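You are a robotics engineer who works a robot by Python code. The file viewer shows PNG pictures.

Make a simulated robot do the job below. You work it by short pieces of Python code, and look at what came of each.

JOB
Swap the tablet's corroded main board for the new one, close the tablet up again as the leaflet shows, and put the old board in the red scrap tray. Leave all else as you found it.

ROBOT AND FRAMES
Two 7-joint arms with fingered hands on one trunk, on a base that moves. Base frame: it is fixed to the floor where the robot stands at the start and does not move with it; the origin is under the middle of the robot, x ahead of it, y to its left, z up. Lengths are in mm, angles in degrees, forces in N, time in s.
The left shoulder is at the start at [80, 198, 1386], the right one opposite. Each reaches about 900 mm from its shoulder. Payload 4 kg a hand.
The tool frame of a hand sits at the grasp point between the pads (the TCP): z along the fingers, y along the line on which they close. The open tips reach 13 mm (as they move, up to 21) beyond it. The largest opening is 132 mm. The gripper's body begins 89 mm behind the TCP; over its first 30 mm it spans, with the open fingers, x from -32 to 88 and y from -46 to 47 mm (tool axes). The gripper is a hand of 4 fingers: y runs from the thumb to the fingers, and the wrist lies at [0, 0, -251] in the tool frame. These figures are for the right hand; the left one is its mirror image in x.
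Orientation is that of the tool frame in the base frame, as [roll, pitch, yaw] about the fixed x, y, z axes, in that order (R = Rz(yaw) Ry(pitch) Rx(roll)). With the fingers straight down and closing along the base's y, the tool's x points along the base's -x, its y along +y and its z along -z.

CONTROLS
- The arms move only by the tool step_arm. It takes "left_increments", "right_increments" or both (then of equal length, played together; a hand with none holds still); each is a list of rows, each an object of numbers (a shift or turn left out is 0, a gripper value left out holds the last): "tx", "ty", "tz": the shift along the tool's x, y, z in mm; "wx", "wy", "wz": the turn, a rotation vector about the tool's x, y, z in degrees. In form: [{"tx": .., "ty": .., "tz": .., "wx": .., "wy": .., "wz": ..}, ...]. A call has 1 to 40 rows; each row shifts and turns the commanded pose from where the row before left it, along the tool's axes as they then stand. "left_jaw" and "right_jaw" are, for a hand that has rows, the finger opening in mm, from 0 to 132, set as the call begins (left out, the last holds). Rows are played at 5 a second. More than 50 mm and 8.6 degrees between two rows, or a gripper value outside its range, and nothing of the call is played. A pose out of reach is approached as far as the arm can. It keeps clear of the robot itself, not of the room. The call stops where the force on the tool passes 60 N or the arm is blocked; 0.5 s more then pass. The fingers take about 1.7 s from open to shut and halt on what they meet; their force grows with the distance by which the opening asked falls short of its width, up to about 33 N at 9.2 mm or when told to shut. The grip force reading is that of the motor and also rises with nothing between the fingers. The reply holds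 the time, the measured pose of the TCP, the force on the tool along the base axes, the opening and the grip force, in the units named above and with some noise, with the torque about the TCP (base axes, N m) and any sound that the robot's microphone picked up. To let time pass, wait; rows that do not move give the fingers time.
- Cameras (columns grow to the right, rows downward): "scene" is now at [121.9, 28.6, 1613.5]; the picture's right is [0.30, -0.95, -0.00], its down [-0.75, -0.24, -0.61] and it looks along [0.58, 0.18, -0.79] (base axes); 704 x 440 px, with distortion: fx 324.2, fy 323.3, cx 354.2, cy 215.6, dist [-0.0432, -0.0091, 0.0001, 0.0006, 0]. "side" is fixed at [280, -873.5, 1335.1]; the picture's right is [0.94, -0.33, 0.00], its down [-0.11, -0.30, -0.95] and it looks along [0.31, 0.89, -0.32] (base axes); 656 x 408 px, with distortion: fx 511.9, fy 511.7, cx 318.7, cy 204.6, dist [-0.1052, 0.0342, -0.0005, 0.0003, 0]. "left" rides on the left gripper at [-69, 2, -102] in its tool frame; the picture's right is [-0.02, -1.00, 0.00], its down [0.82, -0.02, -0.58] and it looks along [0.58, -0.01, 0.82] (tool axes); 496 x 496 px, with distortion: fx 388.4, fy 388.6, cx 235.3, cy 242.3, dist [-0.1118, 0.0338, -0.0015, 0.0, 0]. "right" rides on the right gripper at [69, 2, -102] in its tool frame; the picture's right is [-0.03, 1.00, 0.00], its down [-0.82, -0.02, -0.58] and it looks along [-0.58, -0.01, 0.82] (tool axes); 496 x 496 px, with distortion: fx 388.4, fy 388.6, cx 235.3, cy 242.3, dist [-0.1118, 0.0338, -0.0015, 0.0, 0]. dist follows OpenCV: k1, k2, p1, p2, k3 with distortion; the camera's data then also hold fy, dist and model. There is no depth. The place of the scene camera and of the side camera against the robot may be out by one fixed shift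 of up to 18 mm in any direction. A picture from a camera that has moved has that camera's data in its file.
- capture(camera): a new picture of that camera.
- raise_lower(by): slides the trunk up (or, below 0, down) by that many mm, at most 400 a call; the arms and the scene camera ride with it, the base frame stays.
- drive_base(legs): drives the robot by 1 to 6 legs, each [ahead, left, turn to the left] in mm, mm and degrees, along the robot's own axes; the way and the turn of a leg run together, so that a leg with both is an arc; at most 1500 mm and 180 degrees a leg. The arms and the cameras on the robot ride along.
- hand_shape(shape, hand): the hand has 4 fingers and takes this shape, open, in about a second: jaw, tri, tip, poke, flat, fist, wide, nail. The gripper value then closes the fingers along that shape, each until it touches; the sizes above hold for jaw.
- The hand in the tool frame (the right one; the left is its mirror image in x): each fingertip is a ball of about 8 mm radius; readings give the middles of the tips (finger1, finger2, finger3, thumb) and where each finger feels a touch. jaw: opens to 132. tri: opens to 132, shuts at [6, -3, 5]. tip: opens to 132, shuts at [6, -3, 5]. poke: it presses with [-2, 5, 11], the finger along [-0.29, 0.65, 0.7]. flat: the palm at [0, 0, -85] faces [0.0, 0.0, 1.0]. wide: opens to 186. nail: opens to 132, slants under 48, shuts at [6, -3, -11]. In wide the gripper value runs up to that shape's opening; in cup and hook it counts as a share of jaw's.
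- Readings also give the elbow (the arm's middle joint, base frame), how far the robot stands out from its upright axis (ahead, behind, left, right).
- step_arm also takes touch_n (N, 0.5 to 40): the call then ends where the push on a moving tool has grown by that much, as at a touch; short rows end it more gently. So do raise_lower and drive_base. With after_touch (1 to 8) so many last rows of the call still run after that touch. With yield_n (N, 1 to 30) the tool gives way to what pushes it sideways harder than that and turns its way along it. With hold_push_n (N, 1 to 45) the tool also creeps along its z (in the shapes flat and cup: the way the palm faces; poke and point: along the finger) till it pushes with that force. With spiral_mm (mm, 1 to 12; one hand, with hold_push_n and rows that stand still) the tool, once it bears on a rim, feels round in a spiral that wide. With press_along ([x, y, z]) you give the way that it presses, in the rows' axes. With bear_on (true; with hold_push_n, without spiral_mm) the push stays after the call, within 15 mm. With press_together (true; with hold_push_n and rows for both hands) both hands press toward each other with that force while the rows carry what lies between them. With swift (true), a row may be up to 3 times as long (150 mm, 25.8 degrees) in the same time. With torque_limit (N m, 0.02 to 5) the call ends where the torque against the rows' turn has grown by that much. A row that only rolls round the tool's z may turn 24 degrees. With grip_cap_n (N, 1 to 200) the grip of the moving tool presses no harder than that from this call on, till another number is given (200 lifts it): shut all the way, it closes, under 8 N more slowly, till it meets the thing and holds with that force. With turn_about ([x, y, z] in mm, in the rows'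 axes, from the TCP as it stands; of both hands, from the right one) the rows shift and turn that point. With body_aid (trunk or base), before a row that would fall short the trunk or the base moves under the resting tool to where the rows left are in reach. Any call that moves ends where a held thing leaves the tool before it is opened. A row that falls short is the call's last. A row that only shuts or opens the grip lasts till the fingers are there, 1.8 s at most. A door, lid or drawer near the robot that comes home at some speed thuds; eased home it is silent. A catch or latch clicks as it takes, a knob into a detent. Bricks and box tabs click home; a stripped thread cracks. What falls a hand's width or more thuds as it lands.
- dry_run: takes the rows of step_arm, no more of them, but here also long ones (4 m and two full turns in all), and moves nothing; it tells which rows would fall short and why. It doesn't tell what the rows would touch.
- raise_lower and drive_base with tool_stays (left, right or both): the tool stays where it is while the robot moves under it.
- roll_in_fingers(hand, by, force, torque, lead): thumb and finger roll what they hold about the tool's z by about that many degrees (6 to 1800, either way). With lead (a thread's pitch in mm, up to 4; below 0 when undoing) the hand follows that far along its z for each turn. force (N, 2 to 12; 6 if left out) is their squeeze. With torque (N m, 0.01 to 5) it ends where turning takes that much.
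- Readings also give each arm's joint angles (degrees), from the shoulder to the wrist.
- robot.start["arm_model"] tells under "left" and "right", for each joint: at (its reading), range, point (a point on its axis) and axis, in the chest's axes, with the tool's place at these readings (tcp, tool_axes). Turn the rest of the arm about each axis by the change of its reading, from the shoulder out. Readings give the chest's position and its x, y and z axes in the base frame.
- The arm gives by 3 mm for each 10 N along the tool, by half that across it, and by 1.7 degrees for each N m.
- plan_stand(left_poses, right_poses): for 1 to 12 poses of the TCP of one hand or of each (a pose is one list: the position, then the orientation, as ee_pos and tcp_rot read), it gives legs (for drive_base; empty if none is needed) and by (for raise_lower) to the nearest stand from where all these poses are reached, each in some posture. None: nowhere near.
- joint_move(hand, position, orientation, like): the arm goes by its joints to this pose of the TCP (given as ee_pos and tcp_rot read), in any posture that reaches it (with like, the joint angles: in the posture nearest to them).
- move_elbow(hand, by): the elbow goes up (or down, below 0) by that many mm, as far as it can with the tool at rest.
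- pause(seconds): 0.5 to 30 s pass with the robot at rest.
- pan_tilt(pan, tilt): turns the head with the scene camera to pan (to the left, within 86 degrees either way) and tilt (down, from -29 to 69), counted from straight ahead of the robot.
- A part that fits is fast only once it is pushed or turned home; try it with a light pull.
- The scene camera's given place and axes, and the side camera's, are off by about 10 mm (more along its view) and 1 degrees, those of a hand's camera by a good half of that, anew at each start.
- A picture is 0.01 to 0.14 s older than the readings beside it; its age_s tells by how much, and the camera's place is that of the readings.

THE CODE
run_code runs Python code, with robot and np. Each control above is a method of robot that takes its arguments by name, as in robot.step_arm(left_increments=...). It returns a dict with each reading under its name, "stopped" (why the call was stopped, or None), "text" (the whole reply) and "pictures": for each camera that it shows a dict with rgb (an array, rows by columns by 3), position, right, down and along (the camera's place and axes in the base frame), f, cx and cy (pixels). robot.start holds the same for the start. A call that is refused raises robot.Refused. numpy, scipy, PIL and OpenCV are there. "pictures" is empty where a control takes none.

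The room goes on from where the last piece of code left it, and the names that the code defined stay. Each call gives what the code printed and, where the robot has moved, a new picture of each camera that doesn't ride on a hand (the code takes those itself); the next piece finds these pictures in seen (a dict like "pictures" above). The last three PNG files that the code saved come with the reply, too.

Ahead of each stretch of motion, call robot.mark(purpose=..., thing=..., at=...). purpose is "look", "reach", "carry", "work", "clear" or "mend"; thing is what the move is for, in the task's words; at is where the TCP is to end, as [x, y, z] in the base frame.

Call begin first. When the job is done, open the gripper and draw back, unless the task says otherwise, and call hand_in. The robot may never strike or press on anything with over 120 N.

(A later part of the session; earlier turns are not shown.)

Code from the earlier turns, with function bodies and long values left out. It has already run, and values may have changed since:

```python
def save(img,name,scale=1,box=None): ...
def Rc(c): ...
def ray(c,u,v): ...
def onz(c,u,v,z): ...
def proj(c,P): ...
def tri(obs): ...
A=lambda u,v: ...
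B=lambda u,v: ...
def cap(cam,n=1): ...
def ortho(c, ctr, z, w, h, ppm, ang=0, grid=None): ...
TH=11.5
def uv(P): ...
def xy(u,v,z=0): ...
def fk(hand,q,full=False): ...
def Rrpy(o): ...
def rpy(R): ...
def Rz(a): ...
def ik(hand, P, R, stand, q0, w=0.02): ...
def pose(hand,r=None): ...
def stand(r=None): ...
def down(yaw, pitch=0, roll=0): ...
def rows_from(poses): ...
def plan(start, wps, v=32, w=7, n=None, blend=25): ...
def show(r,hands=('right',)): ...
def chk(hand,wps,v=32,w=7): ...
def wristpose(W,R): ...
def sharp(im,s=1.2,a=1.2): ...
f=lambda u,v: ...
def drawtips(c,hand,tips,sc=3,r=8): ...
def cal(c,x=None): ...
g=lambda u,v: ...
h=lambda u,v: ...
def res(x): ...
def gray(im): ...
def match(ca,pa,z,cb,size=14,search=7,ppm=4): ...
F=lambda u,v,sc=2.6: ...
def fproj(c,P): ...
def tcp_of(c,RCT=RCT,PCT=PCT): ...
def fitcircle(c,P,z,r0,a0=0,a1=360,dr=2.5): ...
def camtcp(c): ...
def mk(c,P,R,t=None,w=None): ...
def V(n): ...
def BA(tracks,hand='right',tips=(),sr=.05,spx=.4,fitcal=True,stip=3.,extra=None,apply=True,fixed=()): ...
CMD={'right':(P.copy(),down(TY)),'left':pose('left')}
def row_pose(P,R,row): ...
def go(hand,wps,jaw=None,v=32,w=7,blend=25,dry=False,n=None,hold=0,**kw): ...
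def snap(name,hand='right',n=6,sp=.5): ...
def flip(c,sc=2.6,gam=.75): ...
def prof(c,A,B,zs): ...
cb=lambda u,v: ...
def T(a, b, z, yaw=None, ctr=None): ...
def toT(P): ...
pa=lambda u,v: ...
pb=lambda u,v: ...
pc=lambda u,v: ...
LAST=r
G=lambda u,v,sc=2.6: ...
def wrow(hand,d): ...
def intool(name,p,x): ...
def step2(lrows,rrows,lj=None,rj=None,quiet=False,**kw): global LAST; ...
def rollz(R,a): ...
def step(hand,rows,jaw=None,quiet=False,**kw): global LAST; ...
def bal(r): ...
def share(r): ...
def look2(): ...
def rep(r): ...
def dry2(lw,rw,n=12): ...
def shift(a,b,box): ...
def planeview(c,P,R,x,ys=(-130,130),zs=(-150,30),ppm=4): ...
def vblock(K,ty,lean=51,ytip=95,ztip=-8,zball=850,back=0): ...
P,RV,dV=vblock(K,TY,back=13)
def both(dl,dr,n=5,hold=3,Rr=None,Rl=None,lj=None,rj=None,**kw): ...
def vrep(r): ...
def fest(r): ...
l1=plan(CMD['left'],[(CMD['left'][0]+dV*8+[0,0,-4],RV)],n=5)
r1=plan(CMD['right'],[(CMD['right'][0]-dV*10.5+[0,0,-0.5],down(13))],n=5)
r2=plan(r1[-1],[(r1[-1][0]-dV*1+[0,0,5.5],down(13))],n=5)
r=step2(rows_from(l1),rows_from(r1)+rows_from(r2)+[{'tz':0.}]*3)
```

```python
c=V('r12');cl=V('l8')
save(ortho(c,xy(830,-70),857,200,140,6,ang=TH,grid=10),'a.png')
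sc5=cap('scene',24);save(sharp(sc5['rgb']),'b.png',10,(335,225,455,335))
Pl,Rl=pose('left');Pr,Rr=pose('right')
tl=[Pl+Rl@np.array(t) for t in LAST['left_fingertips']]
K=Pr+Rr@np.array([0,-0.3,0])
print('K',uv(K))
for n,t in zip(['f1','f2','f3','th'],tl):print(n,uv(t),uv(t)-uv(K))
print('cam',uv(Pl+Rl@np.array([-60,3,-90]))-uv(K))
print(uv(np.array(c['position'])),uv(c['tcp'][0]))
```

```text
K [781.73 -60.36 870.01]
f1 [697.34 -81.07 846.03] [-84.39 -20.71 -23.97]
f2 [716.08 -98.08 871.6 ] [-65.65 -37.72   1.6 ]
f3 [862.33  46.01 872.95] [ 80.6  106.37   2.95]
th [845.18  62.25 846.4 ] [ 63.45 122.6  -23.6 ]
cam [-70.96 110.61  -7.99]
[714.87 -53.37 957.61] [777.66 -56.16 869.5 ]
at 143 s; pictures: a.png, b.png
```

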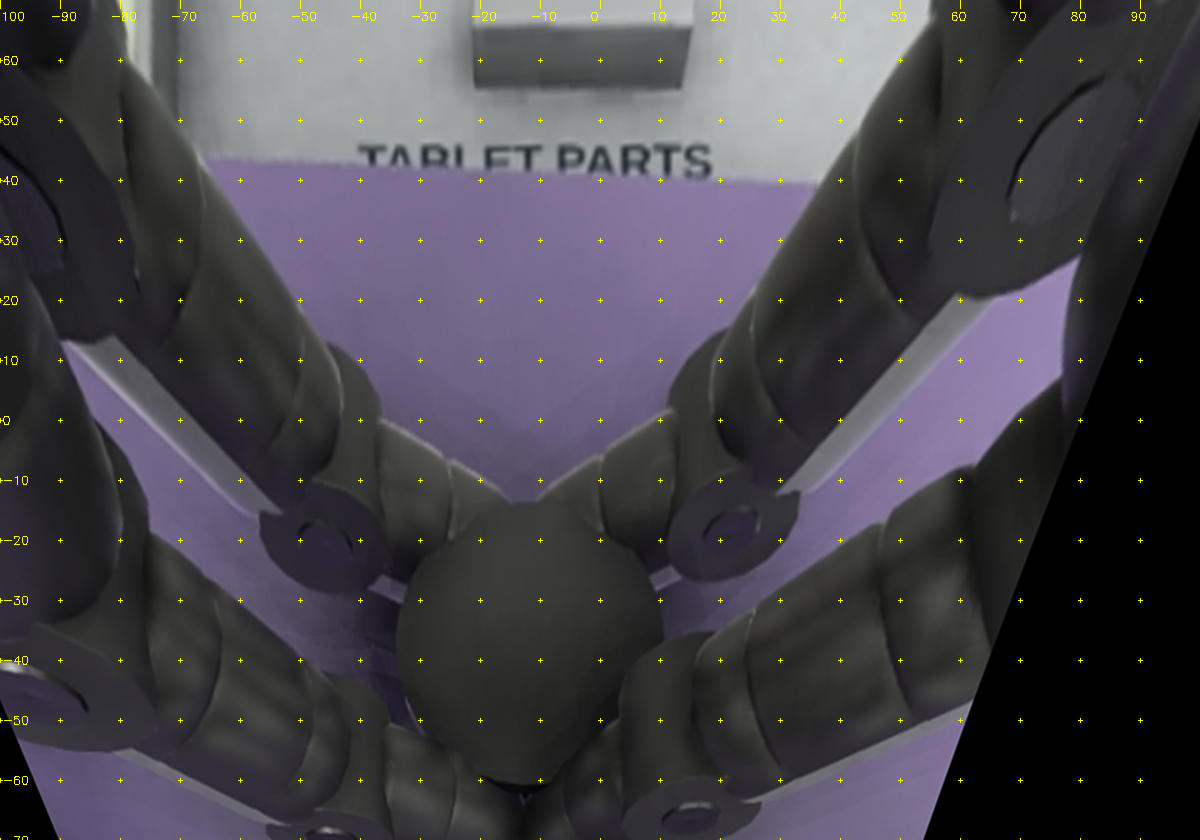

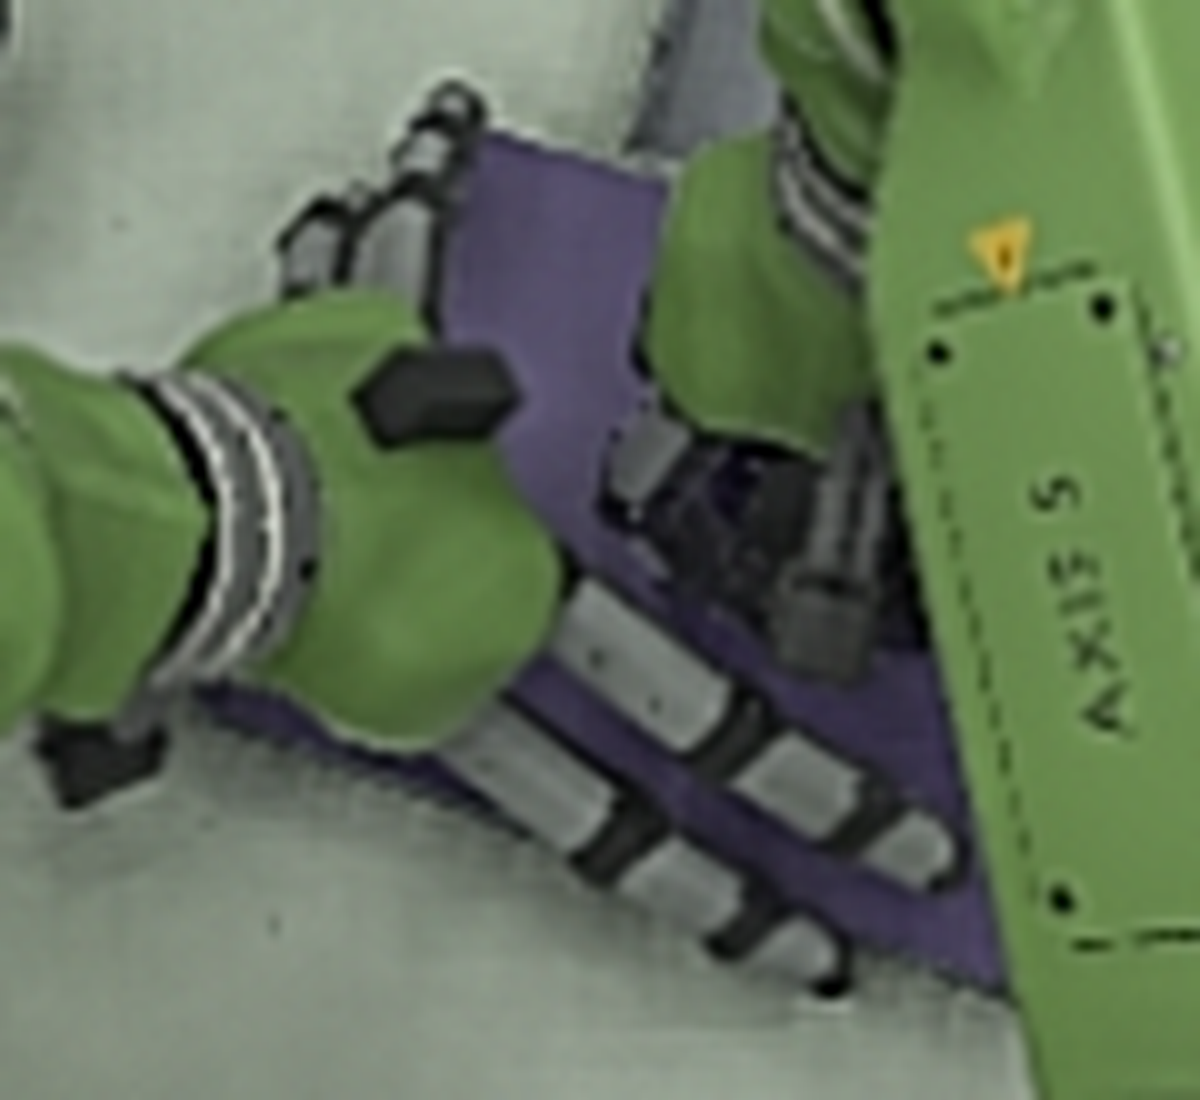

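```python
robot.mark(purpose='mend',thing='tablet',at=[785.3,92.0,864.3])
L0=np.array([772.5,136.1,854.3]);R0_=np.array([784.5,92.6,864.3])
r=both(L0-CMD['left'][0],R0_-CMD['right'][0],n=6,hold=3)
vrep(r);look2()
```

```text
t 145.2 stopped None
left [772.4, 134.2, 853.7] [179.5, -51.0, -33.6] F [-3.2, -1.7, 3.4] T [-0.2, 0.21, -0.21] w 185.1 gf 0.1 q [-4.5, -22.1, 15.2, 114.6, 56.4, -81.1, -108.8]
right [783.4, 94.2, 864.7] [-179.8, 0.2, -167.0] F [2.4, 1.5, -1.7] T [0.07, 0.21, -0.1] w 8.7 gf 18.3 q [-26.4, -5.4, 58.8, 57.5, 123.0, 143.7, 58.0]
  > left_mean force: [-4.18, -1.63, 4.94]
  > left_touch: [[-18.3, 97.2, -6.0], -, -, [-23.8, -99.5, -8.8]]
  > right_mean force: [4.23, 1.7, -1.68]
  > right_touch: [[15.2, 6.6, 4.3], [-17.3, 6.8, 1.2], [-18.0, -7.0, 1.9], [17.3, -5.6, 2.7]]
  > left joints allow a turn about the tool's z of: [60.0, -290.0]
  > right joints allow a turn about the tool's z of: [130.0, -240.0]
  cmd [772.5 136.1 854.3] [784.5  92.6 864.3]
left F along d -2.6 left -3.7 up 4.9  M d -0.28 e 0.06 z -0.21 [[-18.0, 99.0, -9.8], [18.0, 102.3, -11.4], [17.5, -103.0, -13.4], [-18.8, -99.9, -14.6]] gf 0.1
right F along d 2.6 left 3.8 up -1.7  M d -0.06 e 0.21 z -0.10 [[18.1, 8.1, 2.6], [-17.7, 6.8, 1.9], [-17.9, -8.2, 1.9], [21.3, -6.3, 3.0]] gf 18.3
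at 145 s; pictures: scene, side, a.png, c.png
```

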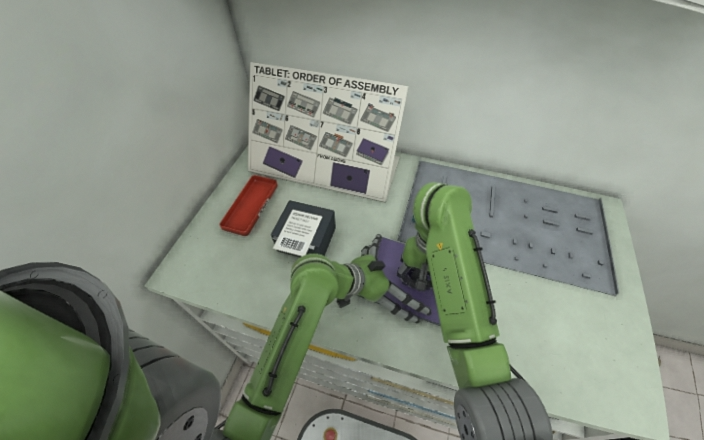

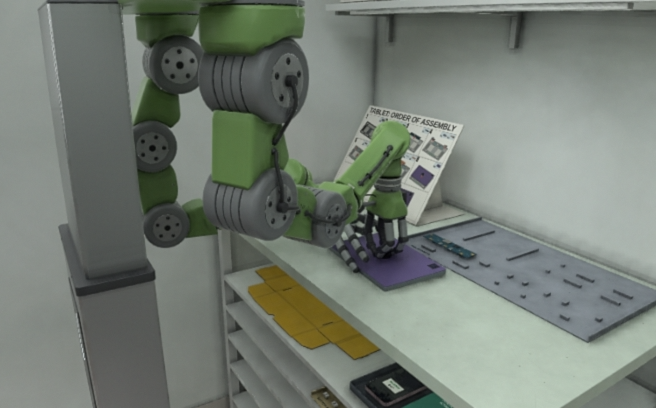

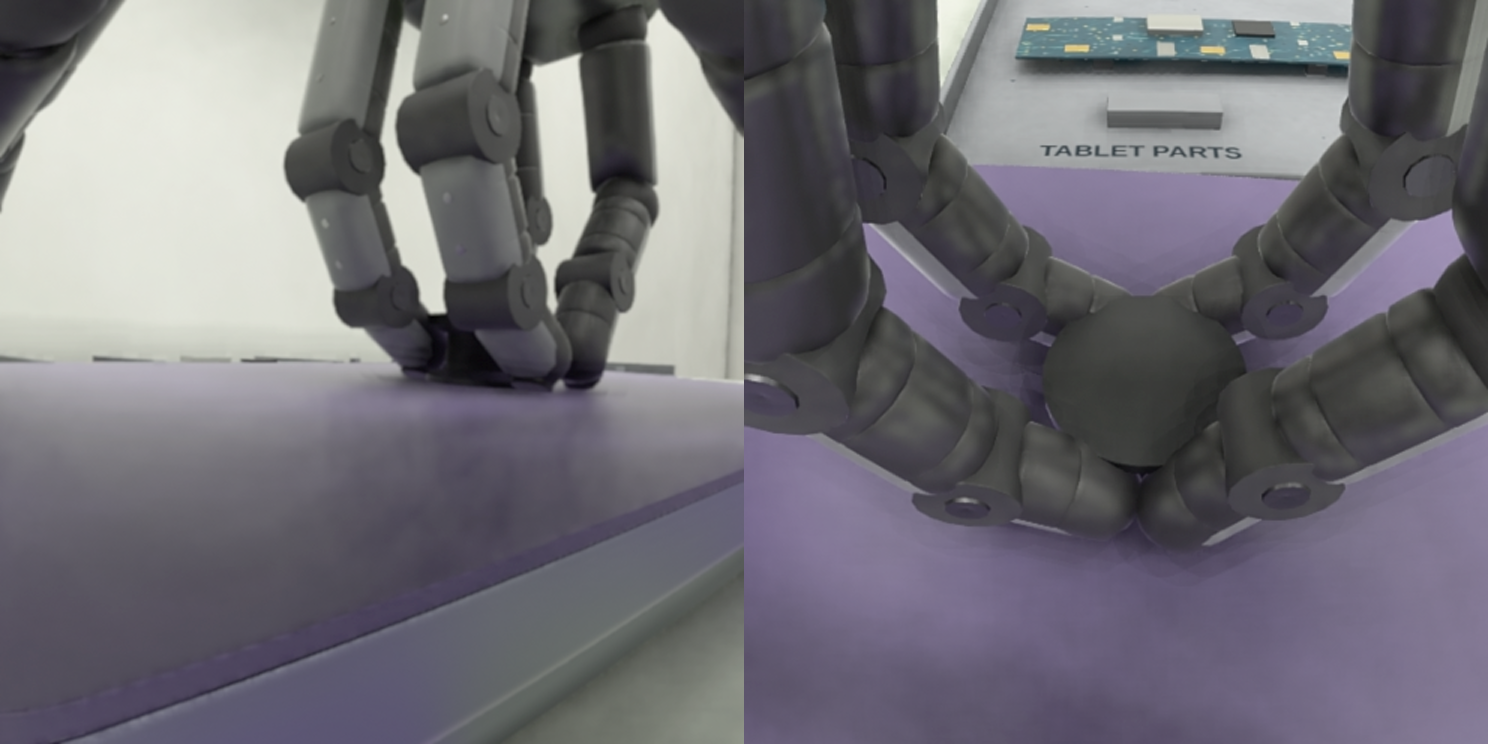

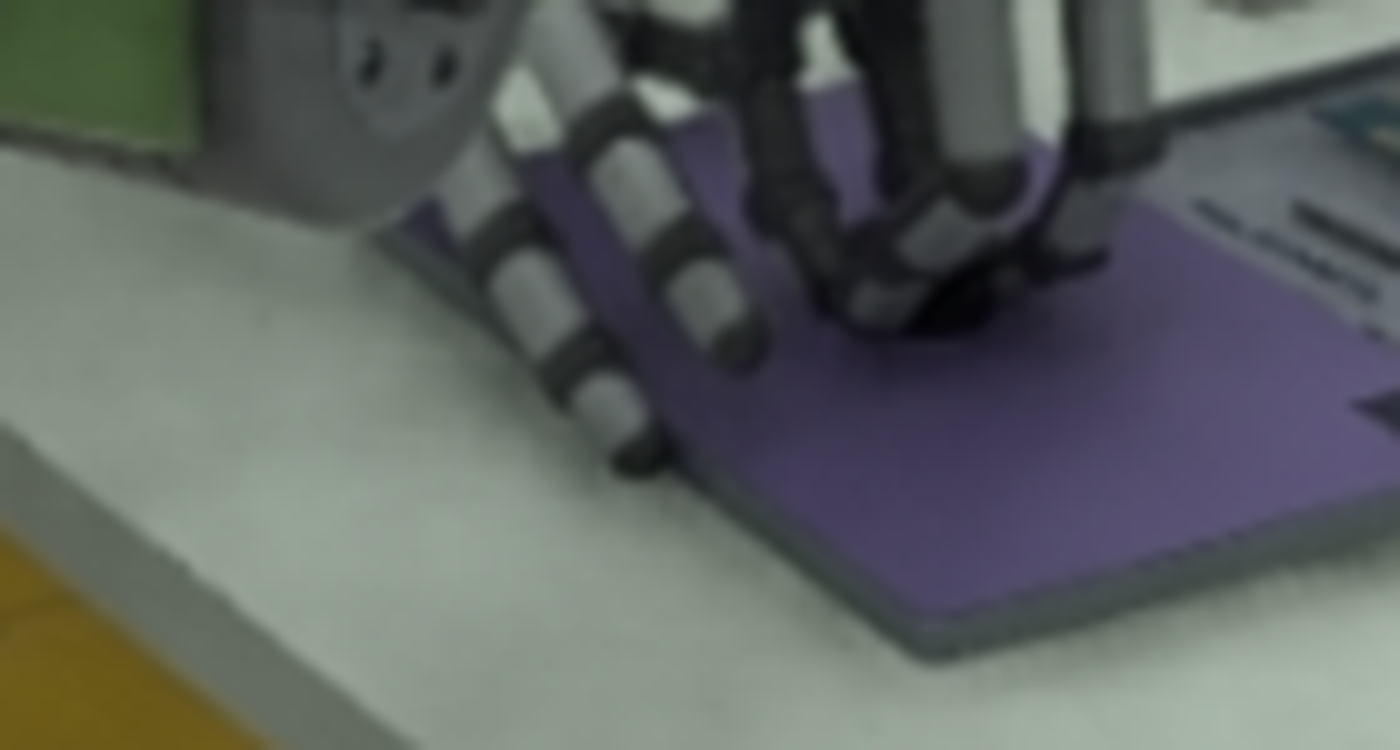

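```python
robot.mark(purpose='work',thing='tablet frame',at=list(CMD['left'][0]+dV*14+[0,0,-10]))
aT=T(1,0,0)-T(0,0,0);bT=T(0,1,0)-T(0,0,0)
Pl=CMD['left'][0];Pr=CMD['right'][0]
l1=plan(CMD['left'],[(Pl+[0,0,4],RV)],n=2);l2=plan(l1[-1],[(Pl+dV*12+[0,0,1],RV)],n=5);l3=plan(l2[-1],[(Pl+dV*14+[0,0,-9],RV)],n=6)
r1=plan(CMD['right'],[(Pr-aT*3+bT*1,down(13))],n=2);r2=plan(r1[-1],[(Pr-aT*12-bT*6,down(13))],n=5);r3=plan(r2[-1],[(Pr-aT*13-bT*6.5,down(13))],n=6)
r=step2(rows_from(l1)+rows_from(l2)+rows_from(l3),rows_from(r1)+rows_from(r2)+rows_from(r3)+[{'tz':0.}]*3)
def abrep(r):
    for h in ('left','right'):
        F=np.array(r[h+'_mean force']);print(h,'F a %.1f b %.1f z %.1f'%(F@aT,F@bT,F[2]))
    Pl,Rl=pose('left');print('ball z',[round((Pl+Rl@np.array(r['left_fingertips'][i]))[2]-840.4,1) for i in (0,3)])
vrep(r);abrep(r);look2()
```

```text
t 148.9 stopped None
left [778.5, 132.5, 851.2] [-179.8, -50.5, -34.1] F [-24.5, 15.2, 17.0] T [0.14, 0.47, -0.24] w 185.9 gf 0.0 q [-5.5, -20.9, 15.3, 113.3, 55.0, -80.7, -108.3]
right [780.1, 99.2, 864.8] [-178.8, 0.2, -167.2] F [22.7, -16.7, -2.4] T [-0.21, 0.34, -0.14] w 9.2 gf 17.9 q [-27.7, -4.7, 58.2, 57.0, 121.9, 143.8, 59.1]
  > left_mean force: [-24.09, 16.35, 17.66]
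  > left_touch: [[-17.2, 101.4, -14.4], -, -, [-17.8, -100.0, -11.4]]
  > right_mean force: [22.75, -17.04, -3.37]
  > right_touch: [[15.3, 5.9, 2.2], [-16.0, 6.6, -1.3], [-17.4, -9.1, 2.8], [16.8, -7.4, 4.3]]
  > left joints allow a turn about the tool's z of: [60.0, -290.0]
  > right joints allow a turn about the tool's z of: [130.0, -250.0]
  cmd [784.17 128.37 845.3 ] [775.54 104.04 864.3 ]
left F along d -29.1 left 0.3 up 17.7  M d -0.14 e 0.47 z -0.24 [[-18.2, 104.9, -15.5], [18.0, 102.3, -11.4], [17.5, -103.0, -13.4], [-19.2, -101.9, -14.5]] gf 0.0
right F along d 28.4 left -1.7 up -3.4  M d -0.36 e 0.17 z -0.14 [[17.1, 7.4, 2.6], [-18.4, 4.5, 2.3], [-17.7, -8.7, 2.6], [21.4, -7.2, 2.8]] gf 17.9
left F a -20.8 b -20.3 z 17.7
right F a 21.2 b 18.9 z -3.4
ball z [np.float64(6.4), np.float64(5.4)]
at 149 s; pictures: scene, side, a.png, c.png
```

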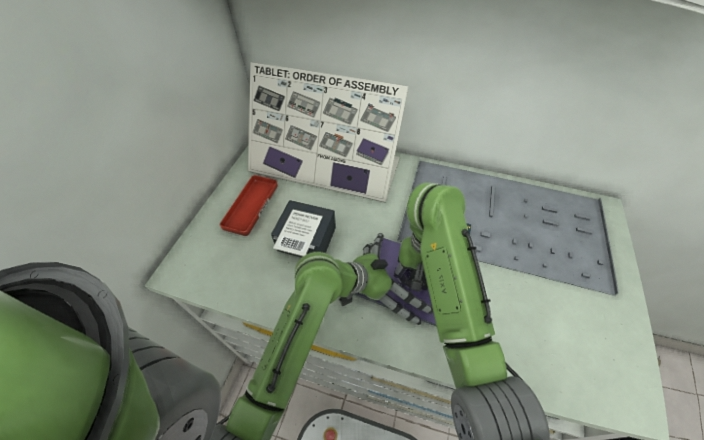

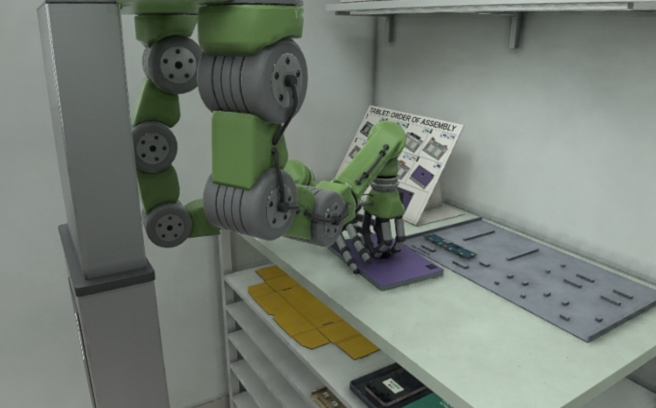

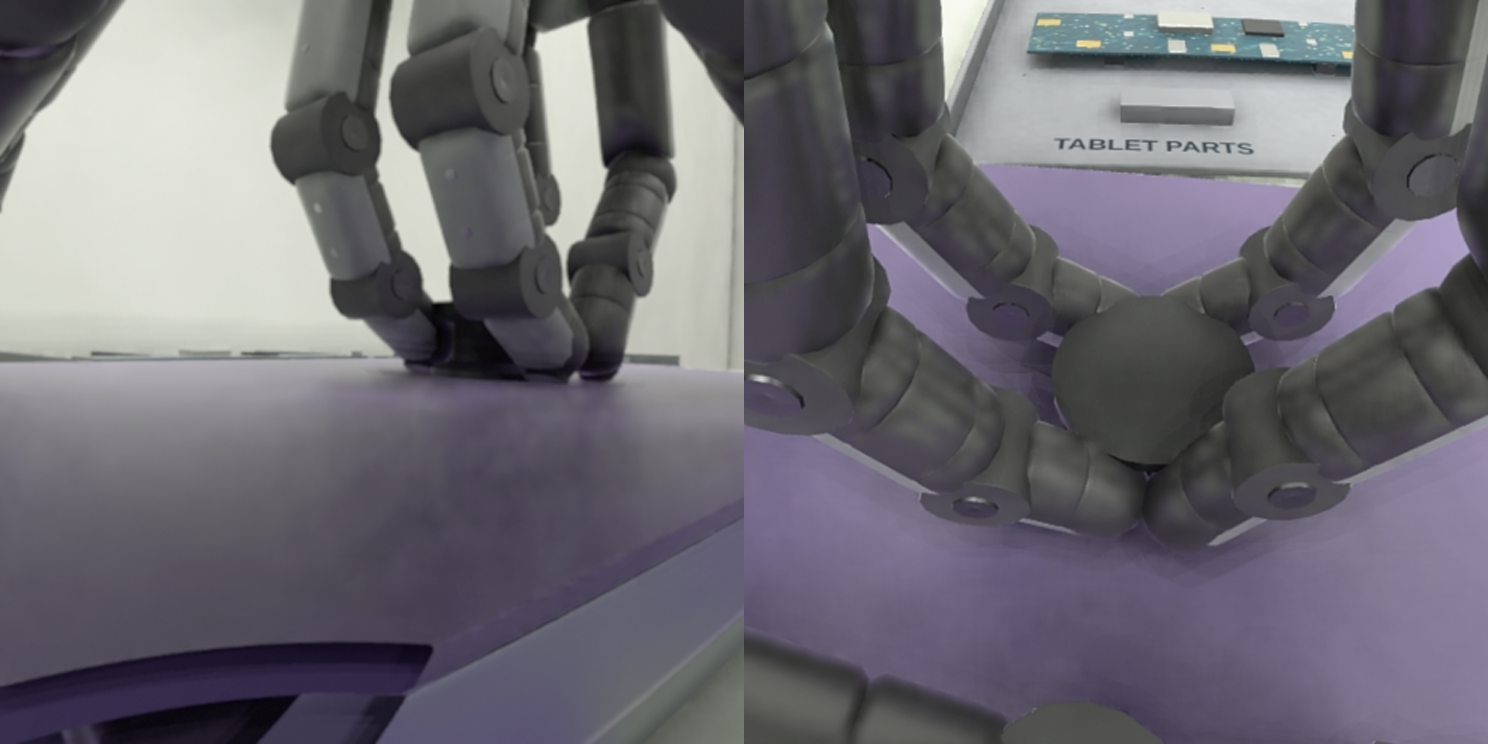

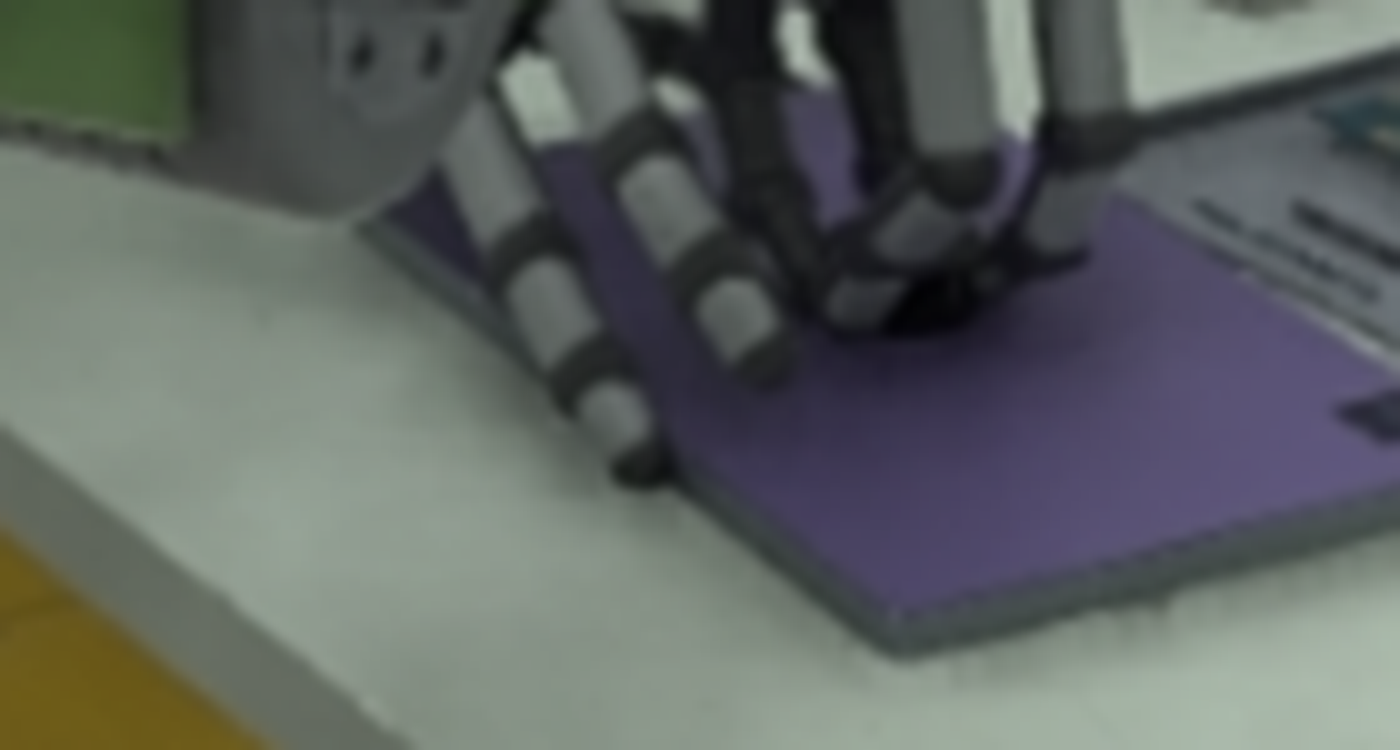

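```python
robot.mark(purpose='work',thing='back cover',at=list(CMD['right'][0]+[0,0,8]))
for i in range(4):
    r=step2([wrow('left',dV*0.8+[0,0,-1.0])]+[{'tz':0.}]*2,[wrow('right',[0,0,2.0])]+[{'tz':0.}]*2,quiet=True)
    print(i,'cmd z %.1f'%CMD['right'][0][2],r['right_ee_pos'],r['right_ft_force'],r['right_mean force'],r['right_ft_torque'],'L',r['left_mean force'],r['left_ee_pos'][2],r['left_touch'][2]);fest(r)
    if r['right_ee_pos'][2]>871:break
vrep(r);abrep(r);look2()
```

```text
0 cmd z 866.3 [780.0, 99.0, 865.0] [21.0, -18.9, -5.5] [22.01, -17.27, -5.7] [-0.19, 0.31, -0.1] L [-24.54, 18.89, 19.6] 851.1 None
friction needed: total 7.0 thumb 5.0 near 2.0 ; knob z 865.0
1 cmd z 868.3 [779.8, 98.8, 865.6] [23.9, -16.3, -10.3] [23.94, -17.33, -10.06] [-0.13, 0.09, -0.16] L [-27.44, 17.7, 21.99] 851.0 None
friction needed: total 12.4 thumb 6.2 near 6.2 ; knob z 865.6
2 cmd z 870.3 [779.8, 99.9, 870.7] [20.0, -14.0, -4.6] [20.45, -13.94, -4.48] [-0.26, -0.53, -0.14] L [-24.33, 16.15, 22.72] 851.6 None
friction needed: total -1.6 thumb -1.1 near -0.5 ; knob z 870.7
3 cmd z 872.3 [779.2, 99.9, 872.2] [20.1, -13.4, -6.4] [20.51, -12.8, -5.38] [-0.39, -0.47, -0.23] L [-24.93, 17.08, 25.05] 852.7 None
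friction needed: total -0.2 thumb 0.3 near -0.5 ; knob z 872.2
left F along d -30.2 left 0.5 up 25.1  M d -0.30 e 0.53 z -0.46 [[-18.1, 102.8, -14.1], [18.0, 102.3, -11.4], [17.5, -103.0, -13.4], [-18.2, -101.2, -14.8]] gf 0.1
right F along d 24.2 left 0.6 up -5.4  M d -0.07 e -0.61 z -0.23 [[17.1, 7.4, 2.6], [-18.4, 4.5, 2.3], [-18.0, -9.3, 2.3], [21.4, -7.2, 2.8]] gf 18.1
left F a -21.7 b -21.0 z 25.1
right F a 16.6 b 17.5 z -5.4
ball z [np.float64(7.1), np.float64(7.7)]
at 153 s; pictures: scene, side, a.png, c.png
```

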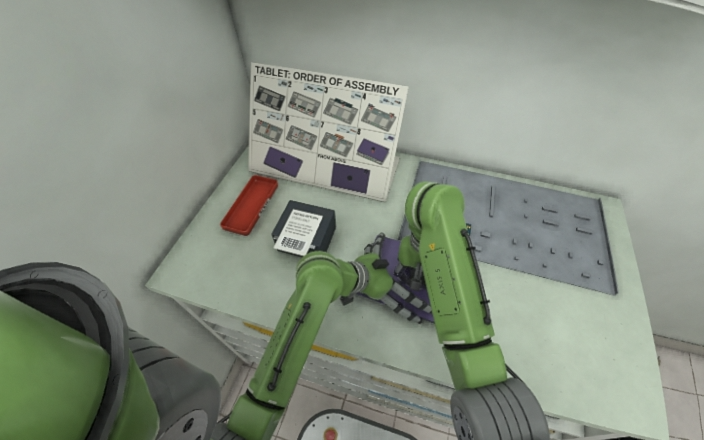

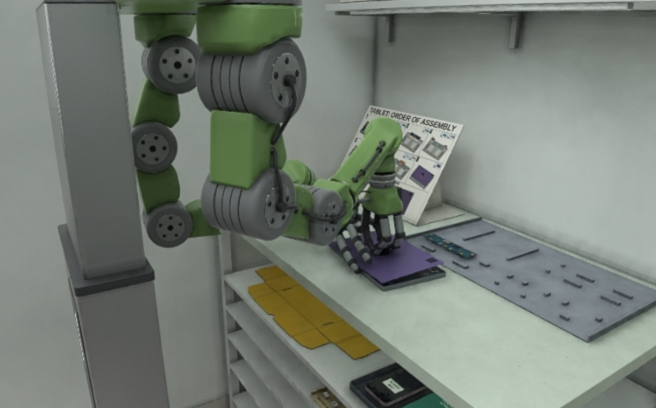

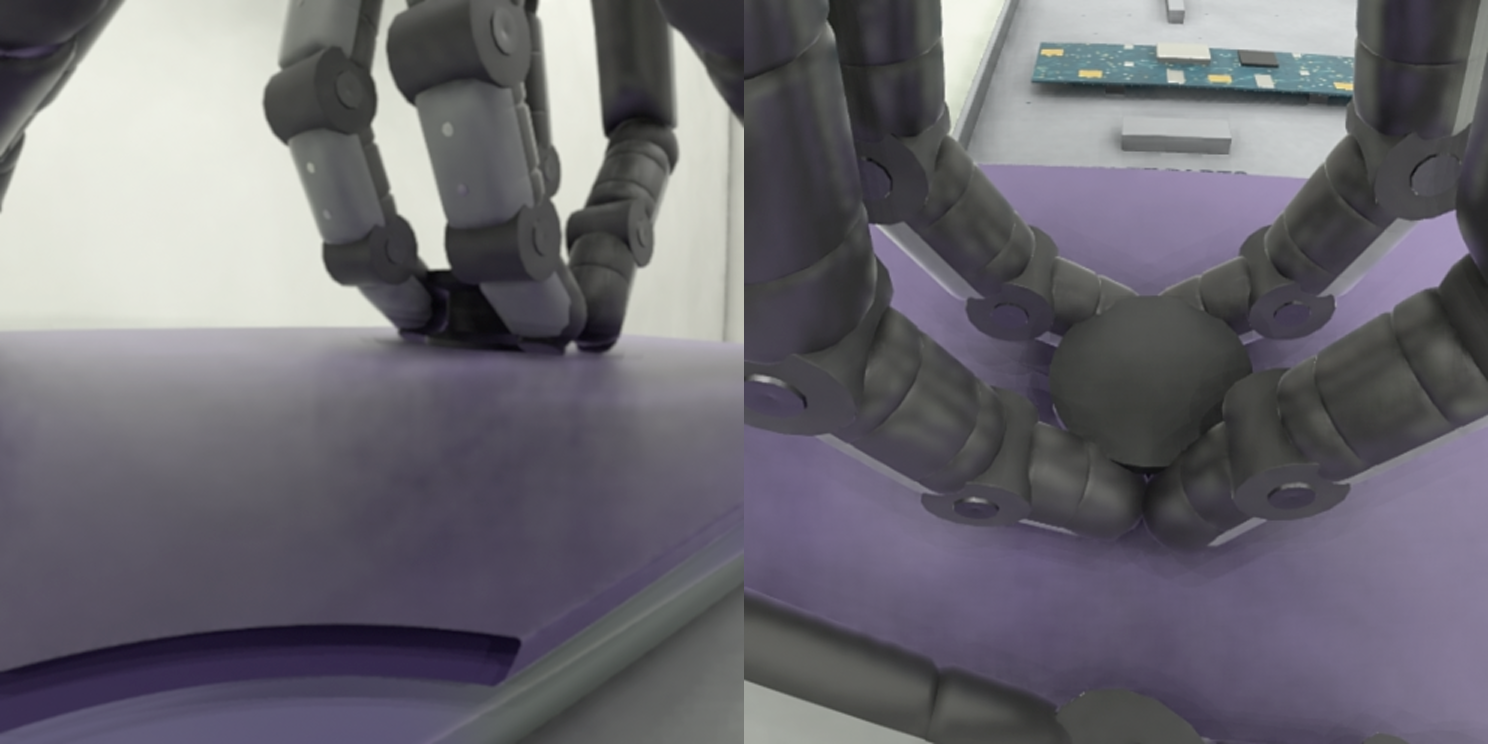

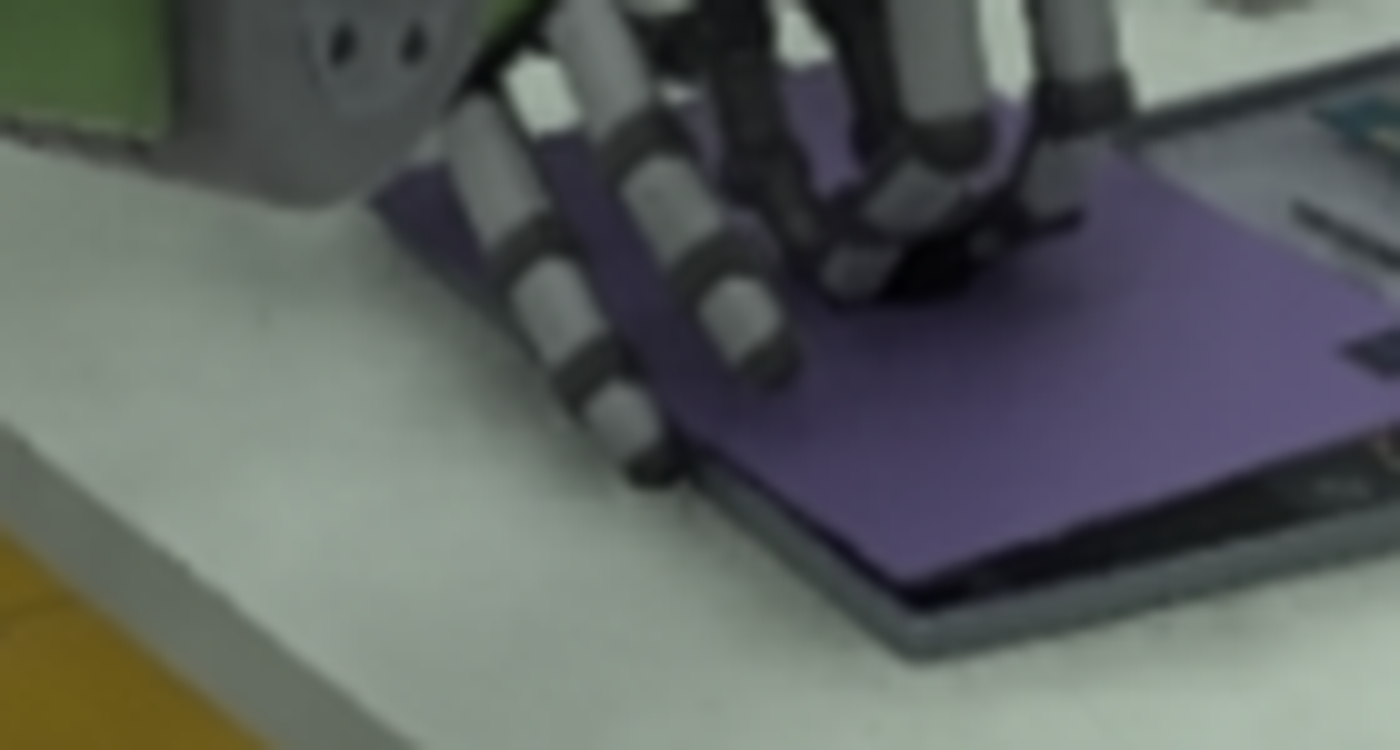

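```python
PARK_COVER=xy(735,-350,860)
robot.mark(purpose='carry',thing='back cover',at=list(PARK_COVER))
Pl=CMD['left'][0];Pr=CMD['right'][0]
l1=plan(CMD['left'],[(Pl-dV*15+[0,0,14],RV)],n=3)
l2=plan(l1[-1],[(Pl-dV*50+[0,0,22],RV),(Pl-dV*70+[0,0,85],down(135,-35))],n=8)
r1=plan(CMD['right'],[(Pr+dV*6+[0,0,1],down(13))],n=3)
r2=plan(r1[-1],[(r1[-1][0]+[0,0,4],down(13))],n=4)
r3=plan(r2[-1],[(r2[-1][0]+[0,0,32],down(13)),(PARK_COVER+[0,0,35],down(14.5)),(PARK_COVER+[0,0,6],down(14.5))],v=38)
lr=rows_from(l1)+rows_from(l2);rr=rows_from(r1)+rows_from(r2)+rows_from(r3)
print(len(rr),robot.dry_run(left_increments=lr+[{'tz':0.}]*(len(rr)-len(lr)),right_increments=rr)['text'][:200])
r=step2(lr,rr+[{'tz':0.}]*2)
sc6=cap('scene',24);save(ortho(sc6,xy(785,-60),850,320,240,4,ang=TH,grid=20),'a.png')
sd5=cap('side',10);save(sd5['rgb'],'c.png',6,(310,215,560,360))
c=snap('l10','left');save(flip(c,2.6)[::-1,::-1],'b.png')
```

```text
19 every row is in reach
left fingertips at the last pose, as now bent (base frame): [[640.0, 108.0, 925.0], [662.0, 87.0, 944.0], [807.0, 232.0, 946.0], [784.0, 252.0, 927.0]]
right fingertips at the la
t 157.9 stopped None
left [728.7, 163.6, 925.0] [-179.6, -35.2, -45.3] F [-0.2, 0.4, 0.4] T [0.01, 0.03, -0.03] w 184.8 gf 0.1 q [-0.2, -19.5, 30.1, 117.3, 77.3, -131.3, -85.1]
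right [787.8, -195.8, 866.9] [-179.7, 0.2, -165.2] F [-0.4, 0.7, 0.0] T [0.01, -0.03, -0.02] w 8.8 gf 17.4 q [14.6, -34.1, 79.1, 63.4, 127.1, 138.2, 19.3]
  > left_mean force: [0.08, -0.02, -0.15]
  > right_mean force: [0.16, -0.2, -0.86]
  > right_touch: [[14.9, 7.1, 2.6], [-18.2, 6.8, 1.7], [-19.7, -7.0, 2.0], [16.8, -6.3, 1.9]]
  > left joints allow a turn about the tool's z of: [90.0, -280.0]
  > right joints allow a turn about the tool's z of: [170.0, -70.0]
  cmd [728.47 165.24 926.3 ] [ 790.02 -196.44  866.  ]
at 158 s; pictures: scene, side, a.png, c.png, b.png
```

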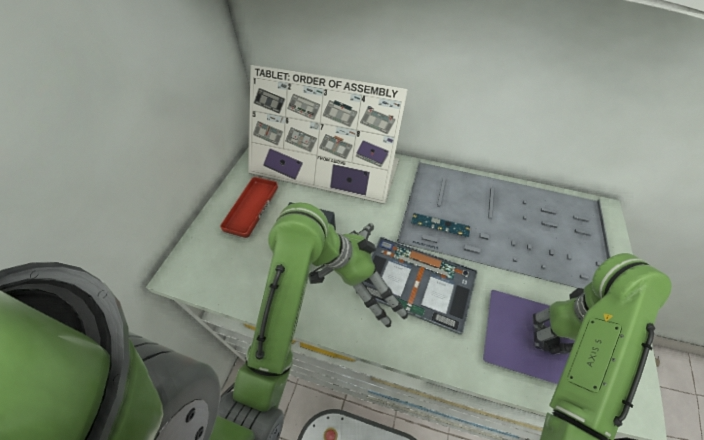

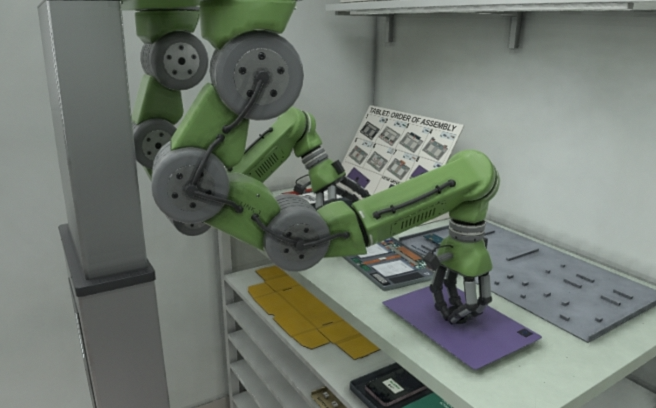

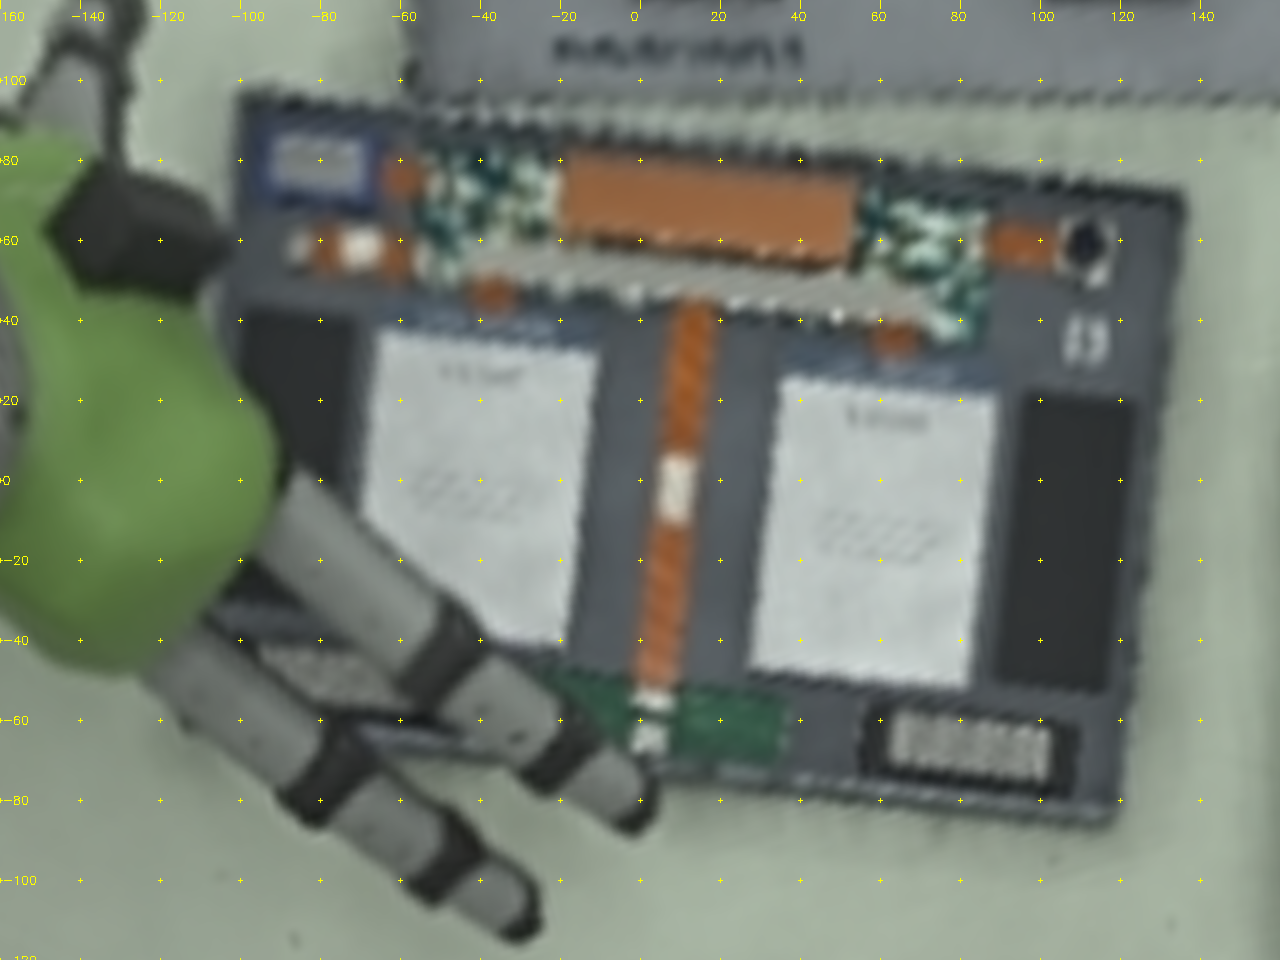

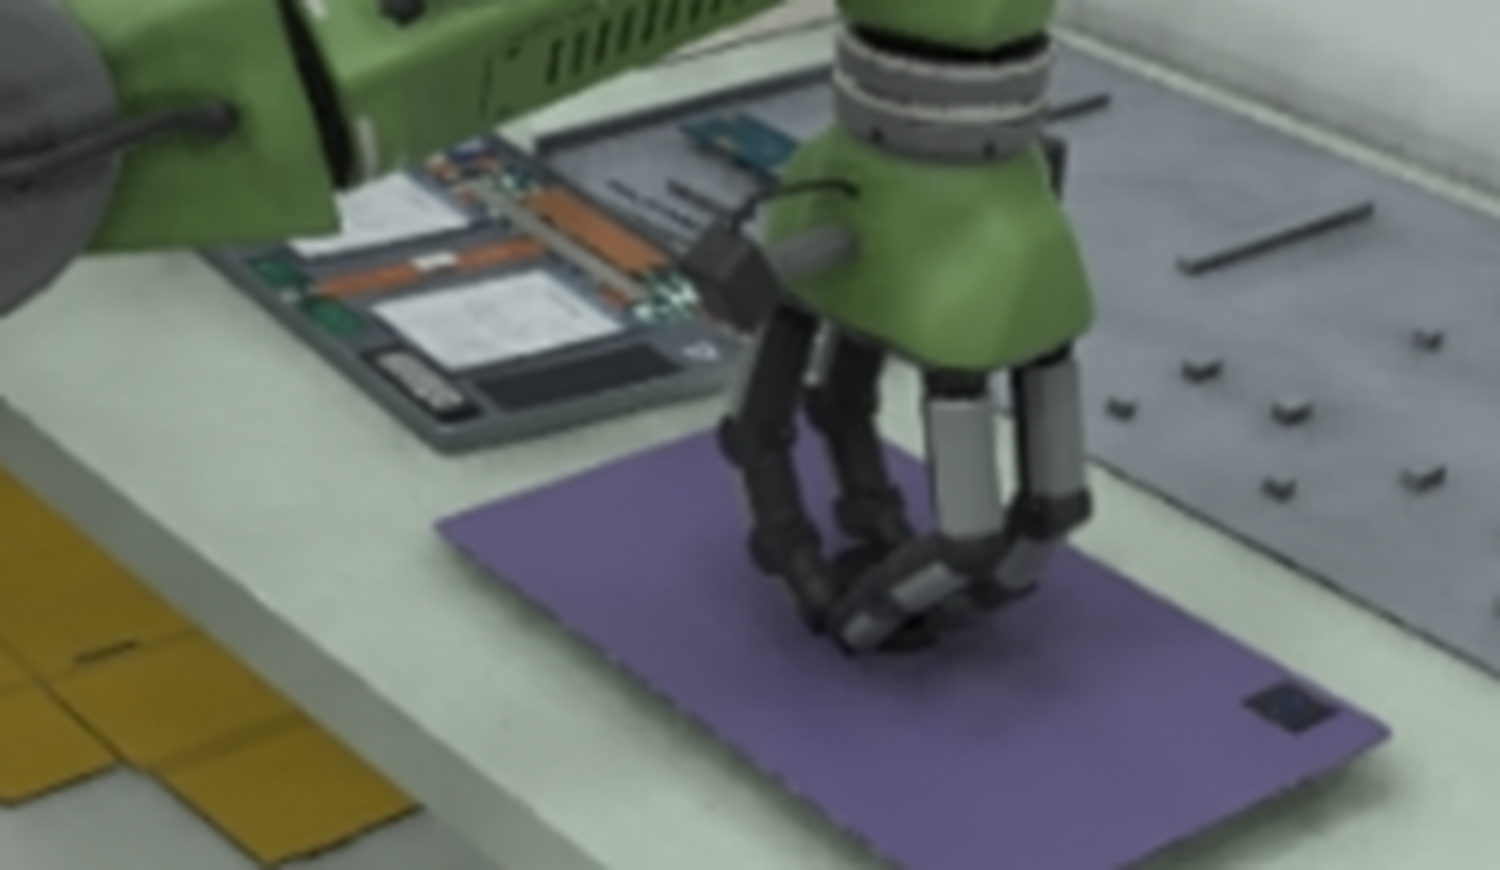

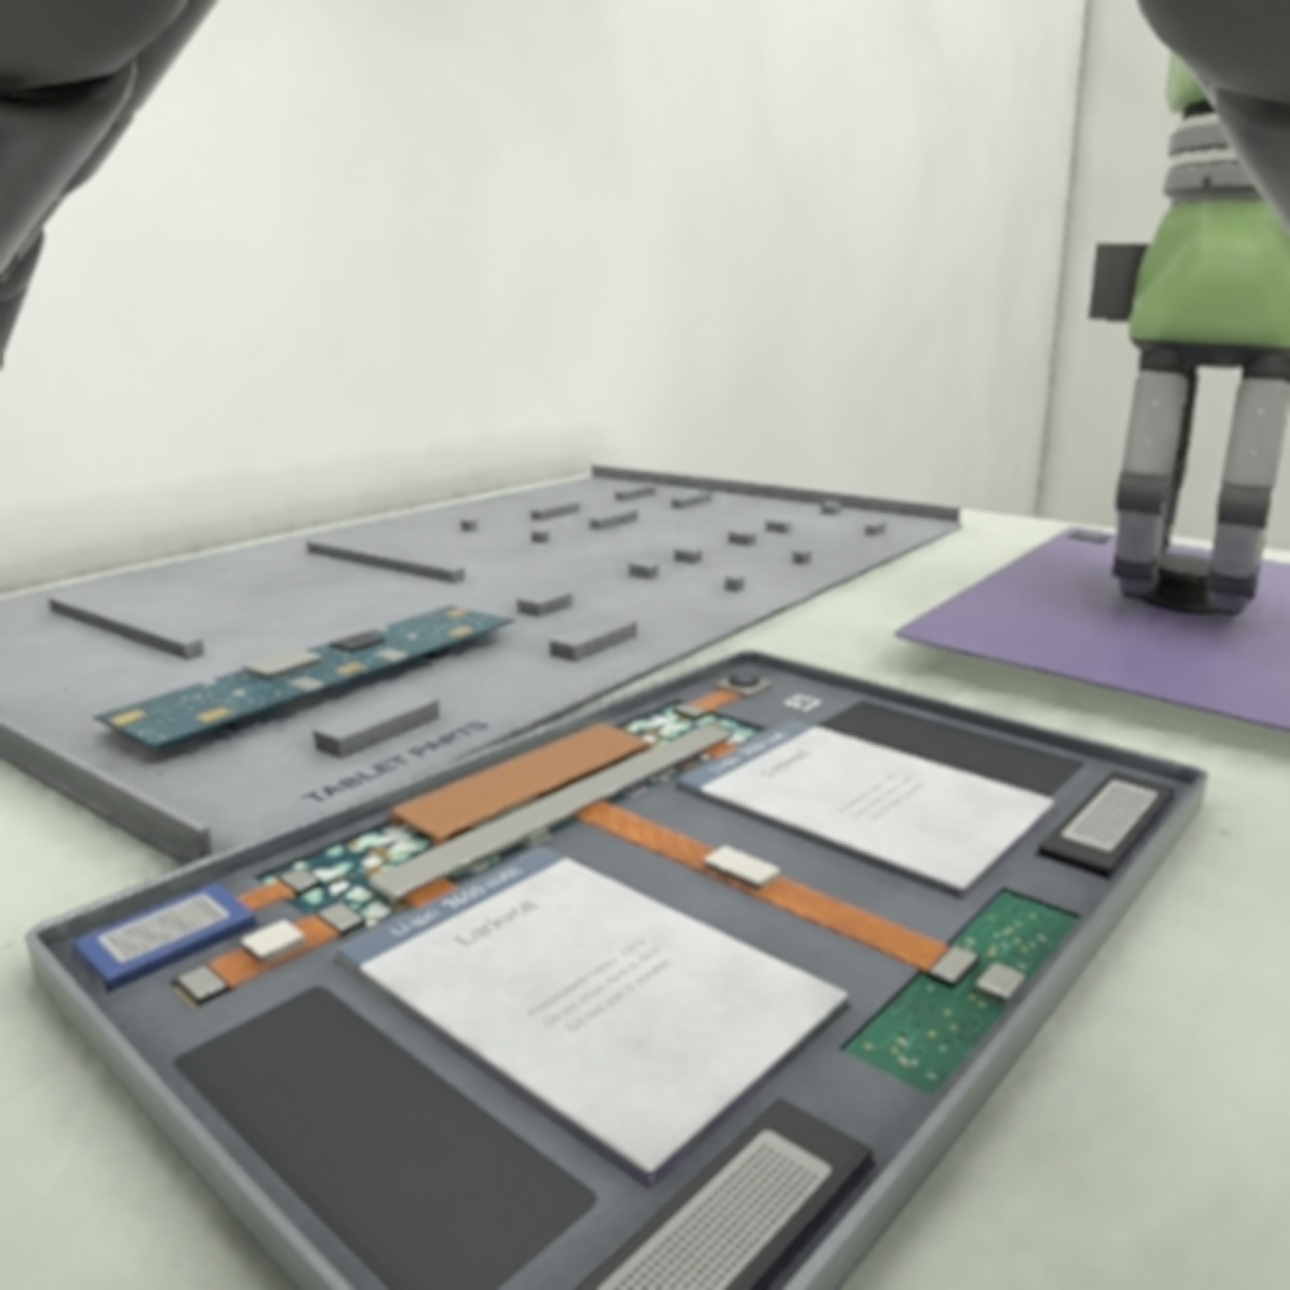

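```python
r=step('right',[wrow('right',[0,0,-4])]*2+[wrow('right',[0,0,-1.5])]*4,touch_n=5)
c=snap('r17');save(flip(c,2),'a.png')
sd5=cap('side',10);save(sd5['rgb'],'c.png',7,(370,260,560,390))
print(r['right_ft_force'],r['right_ft_torque'])
```

```text
t 159.9 stopped stopped in row 6 (right hand): the force on the tool changed by as much as was asked; the commanded pose now lies on the row's line, as far along as the tool got
right [787.8, -196.0, 853.9] [-180.0, -0.2, -165.3] F [-0.3, 0.0, 0.4] T [0.03, 0.07, 0.0] w 8.8 gf 18.3 q [14.7, -32.9, 76.6, 63.4, 128.4, 136.6, 20.4]
  > right_touch: [[16.4, 5.7, 3.4], [-17.1, 7.5, 1.9], [-17.9, -6.6, 2.4], [17.2, -5.0, -0.9]]
  > right joints allow a turn about the tool's z of: [170.0, -110.0]
  > stopped in row 6 (right hand): the force on the tool changed by as much as was asked; the commanded pose now lies on the row's line, as far along as the tool got
  cmd [ 790.02 -196.44  853.94] reading-cmd [-2.22  0.44 -0.04]
[-0.3, 0.0, 0.4] [0.03, 0.07, 0.0]
at 160 s; pictures: scene, side, a.png, c.png
```

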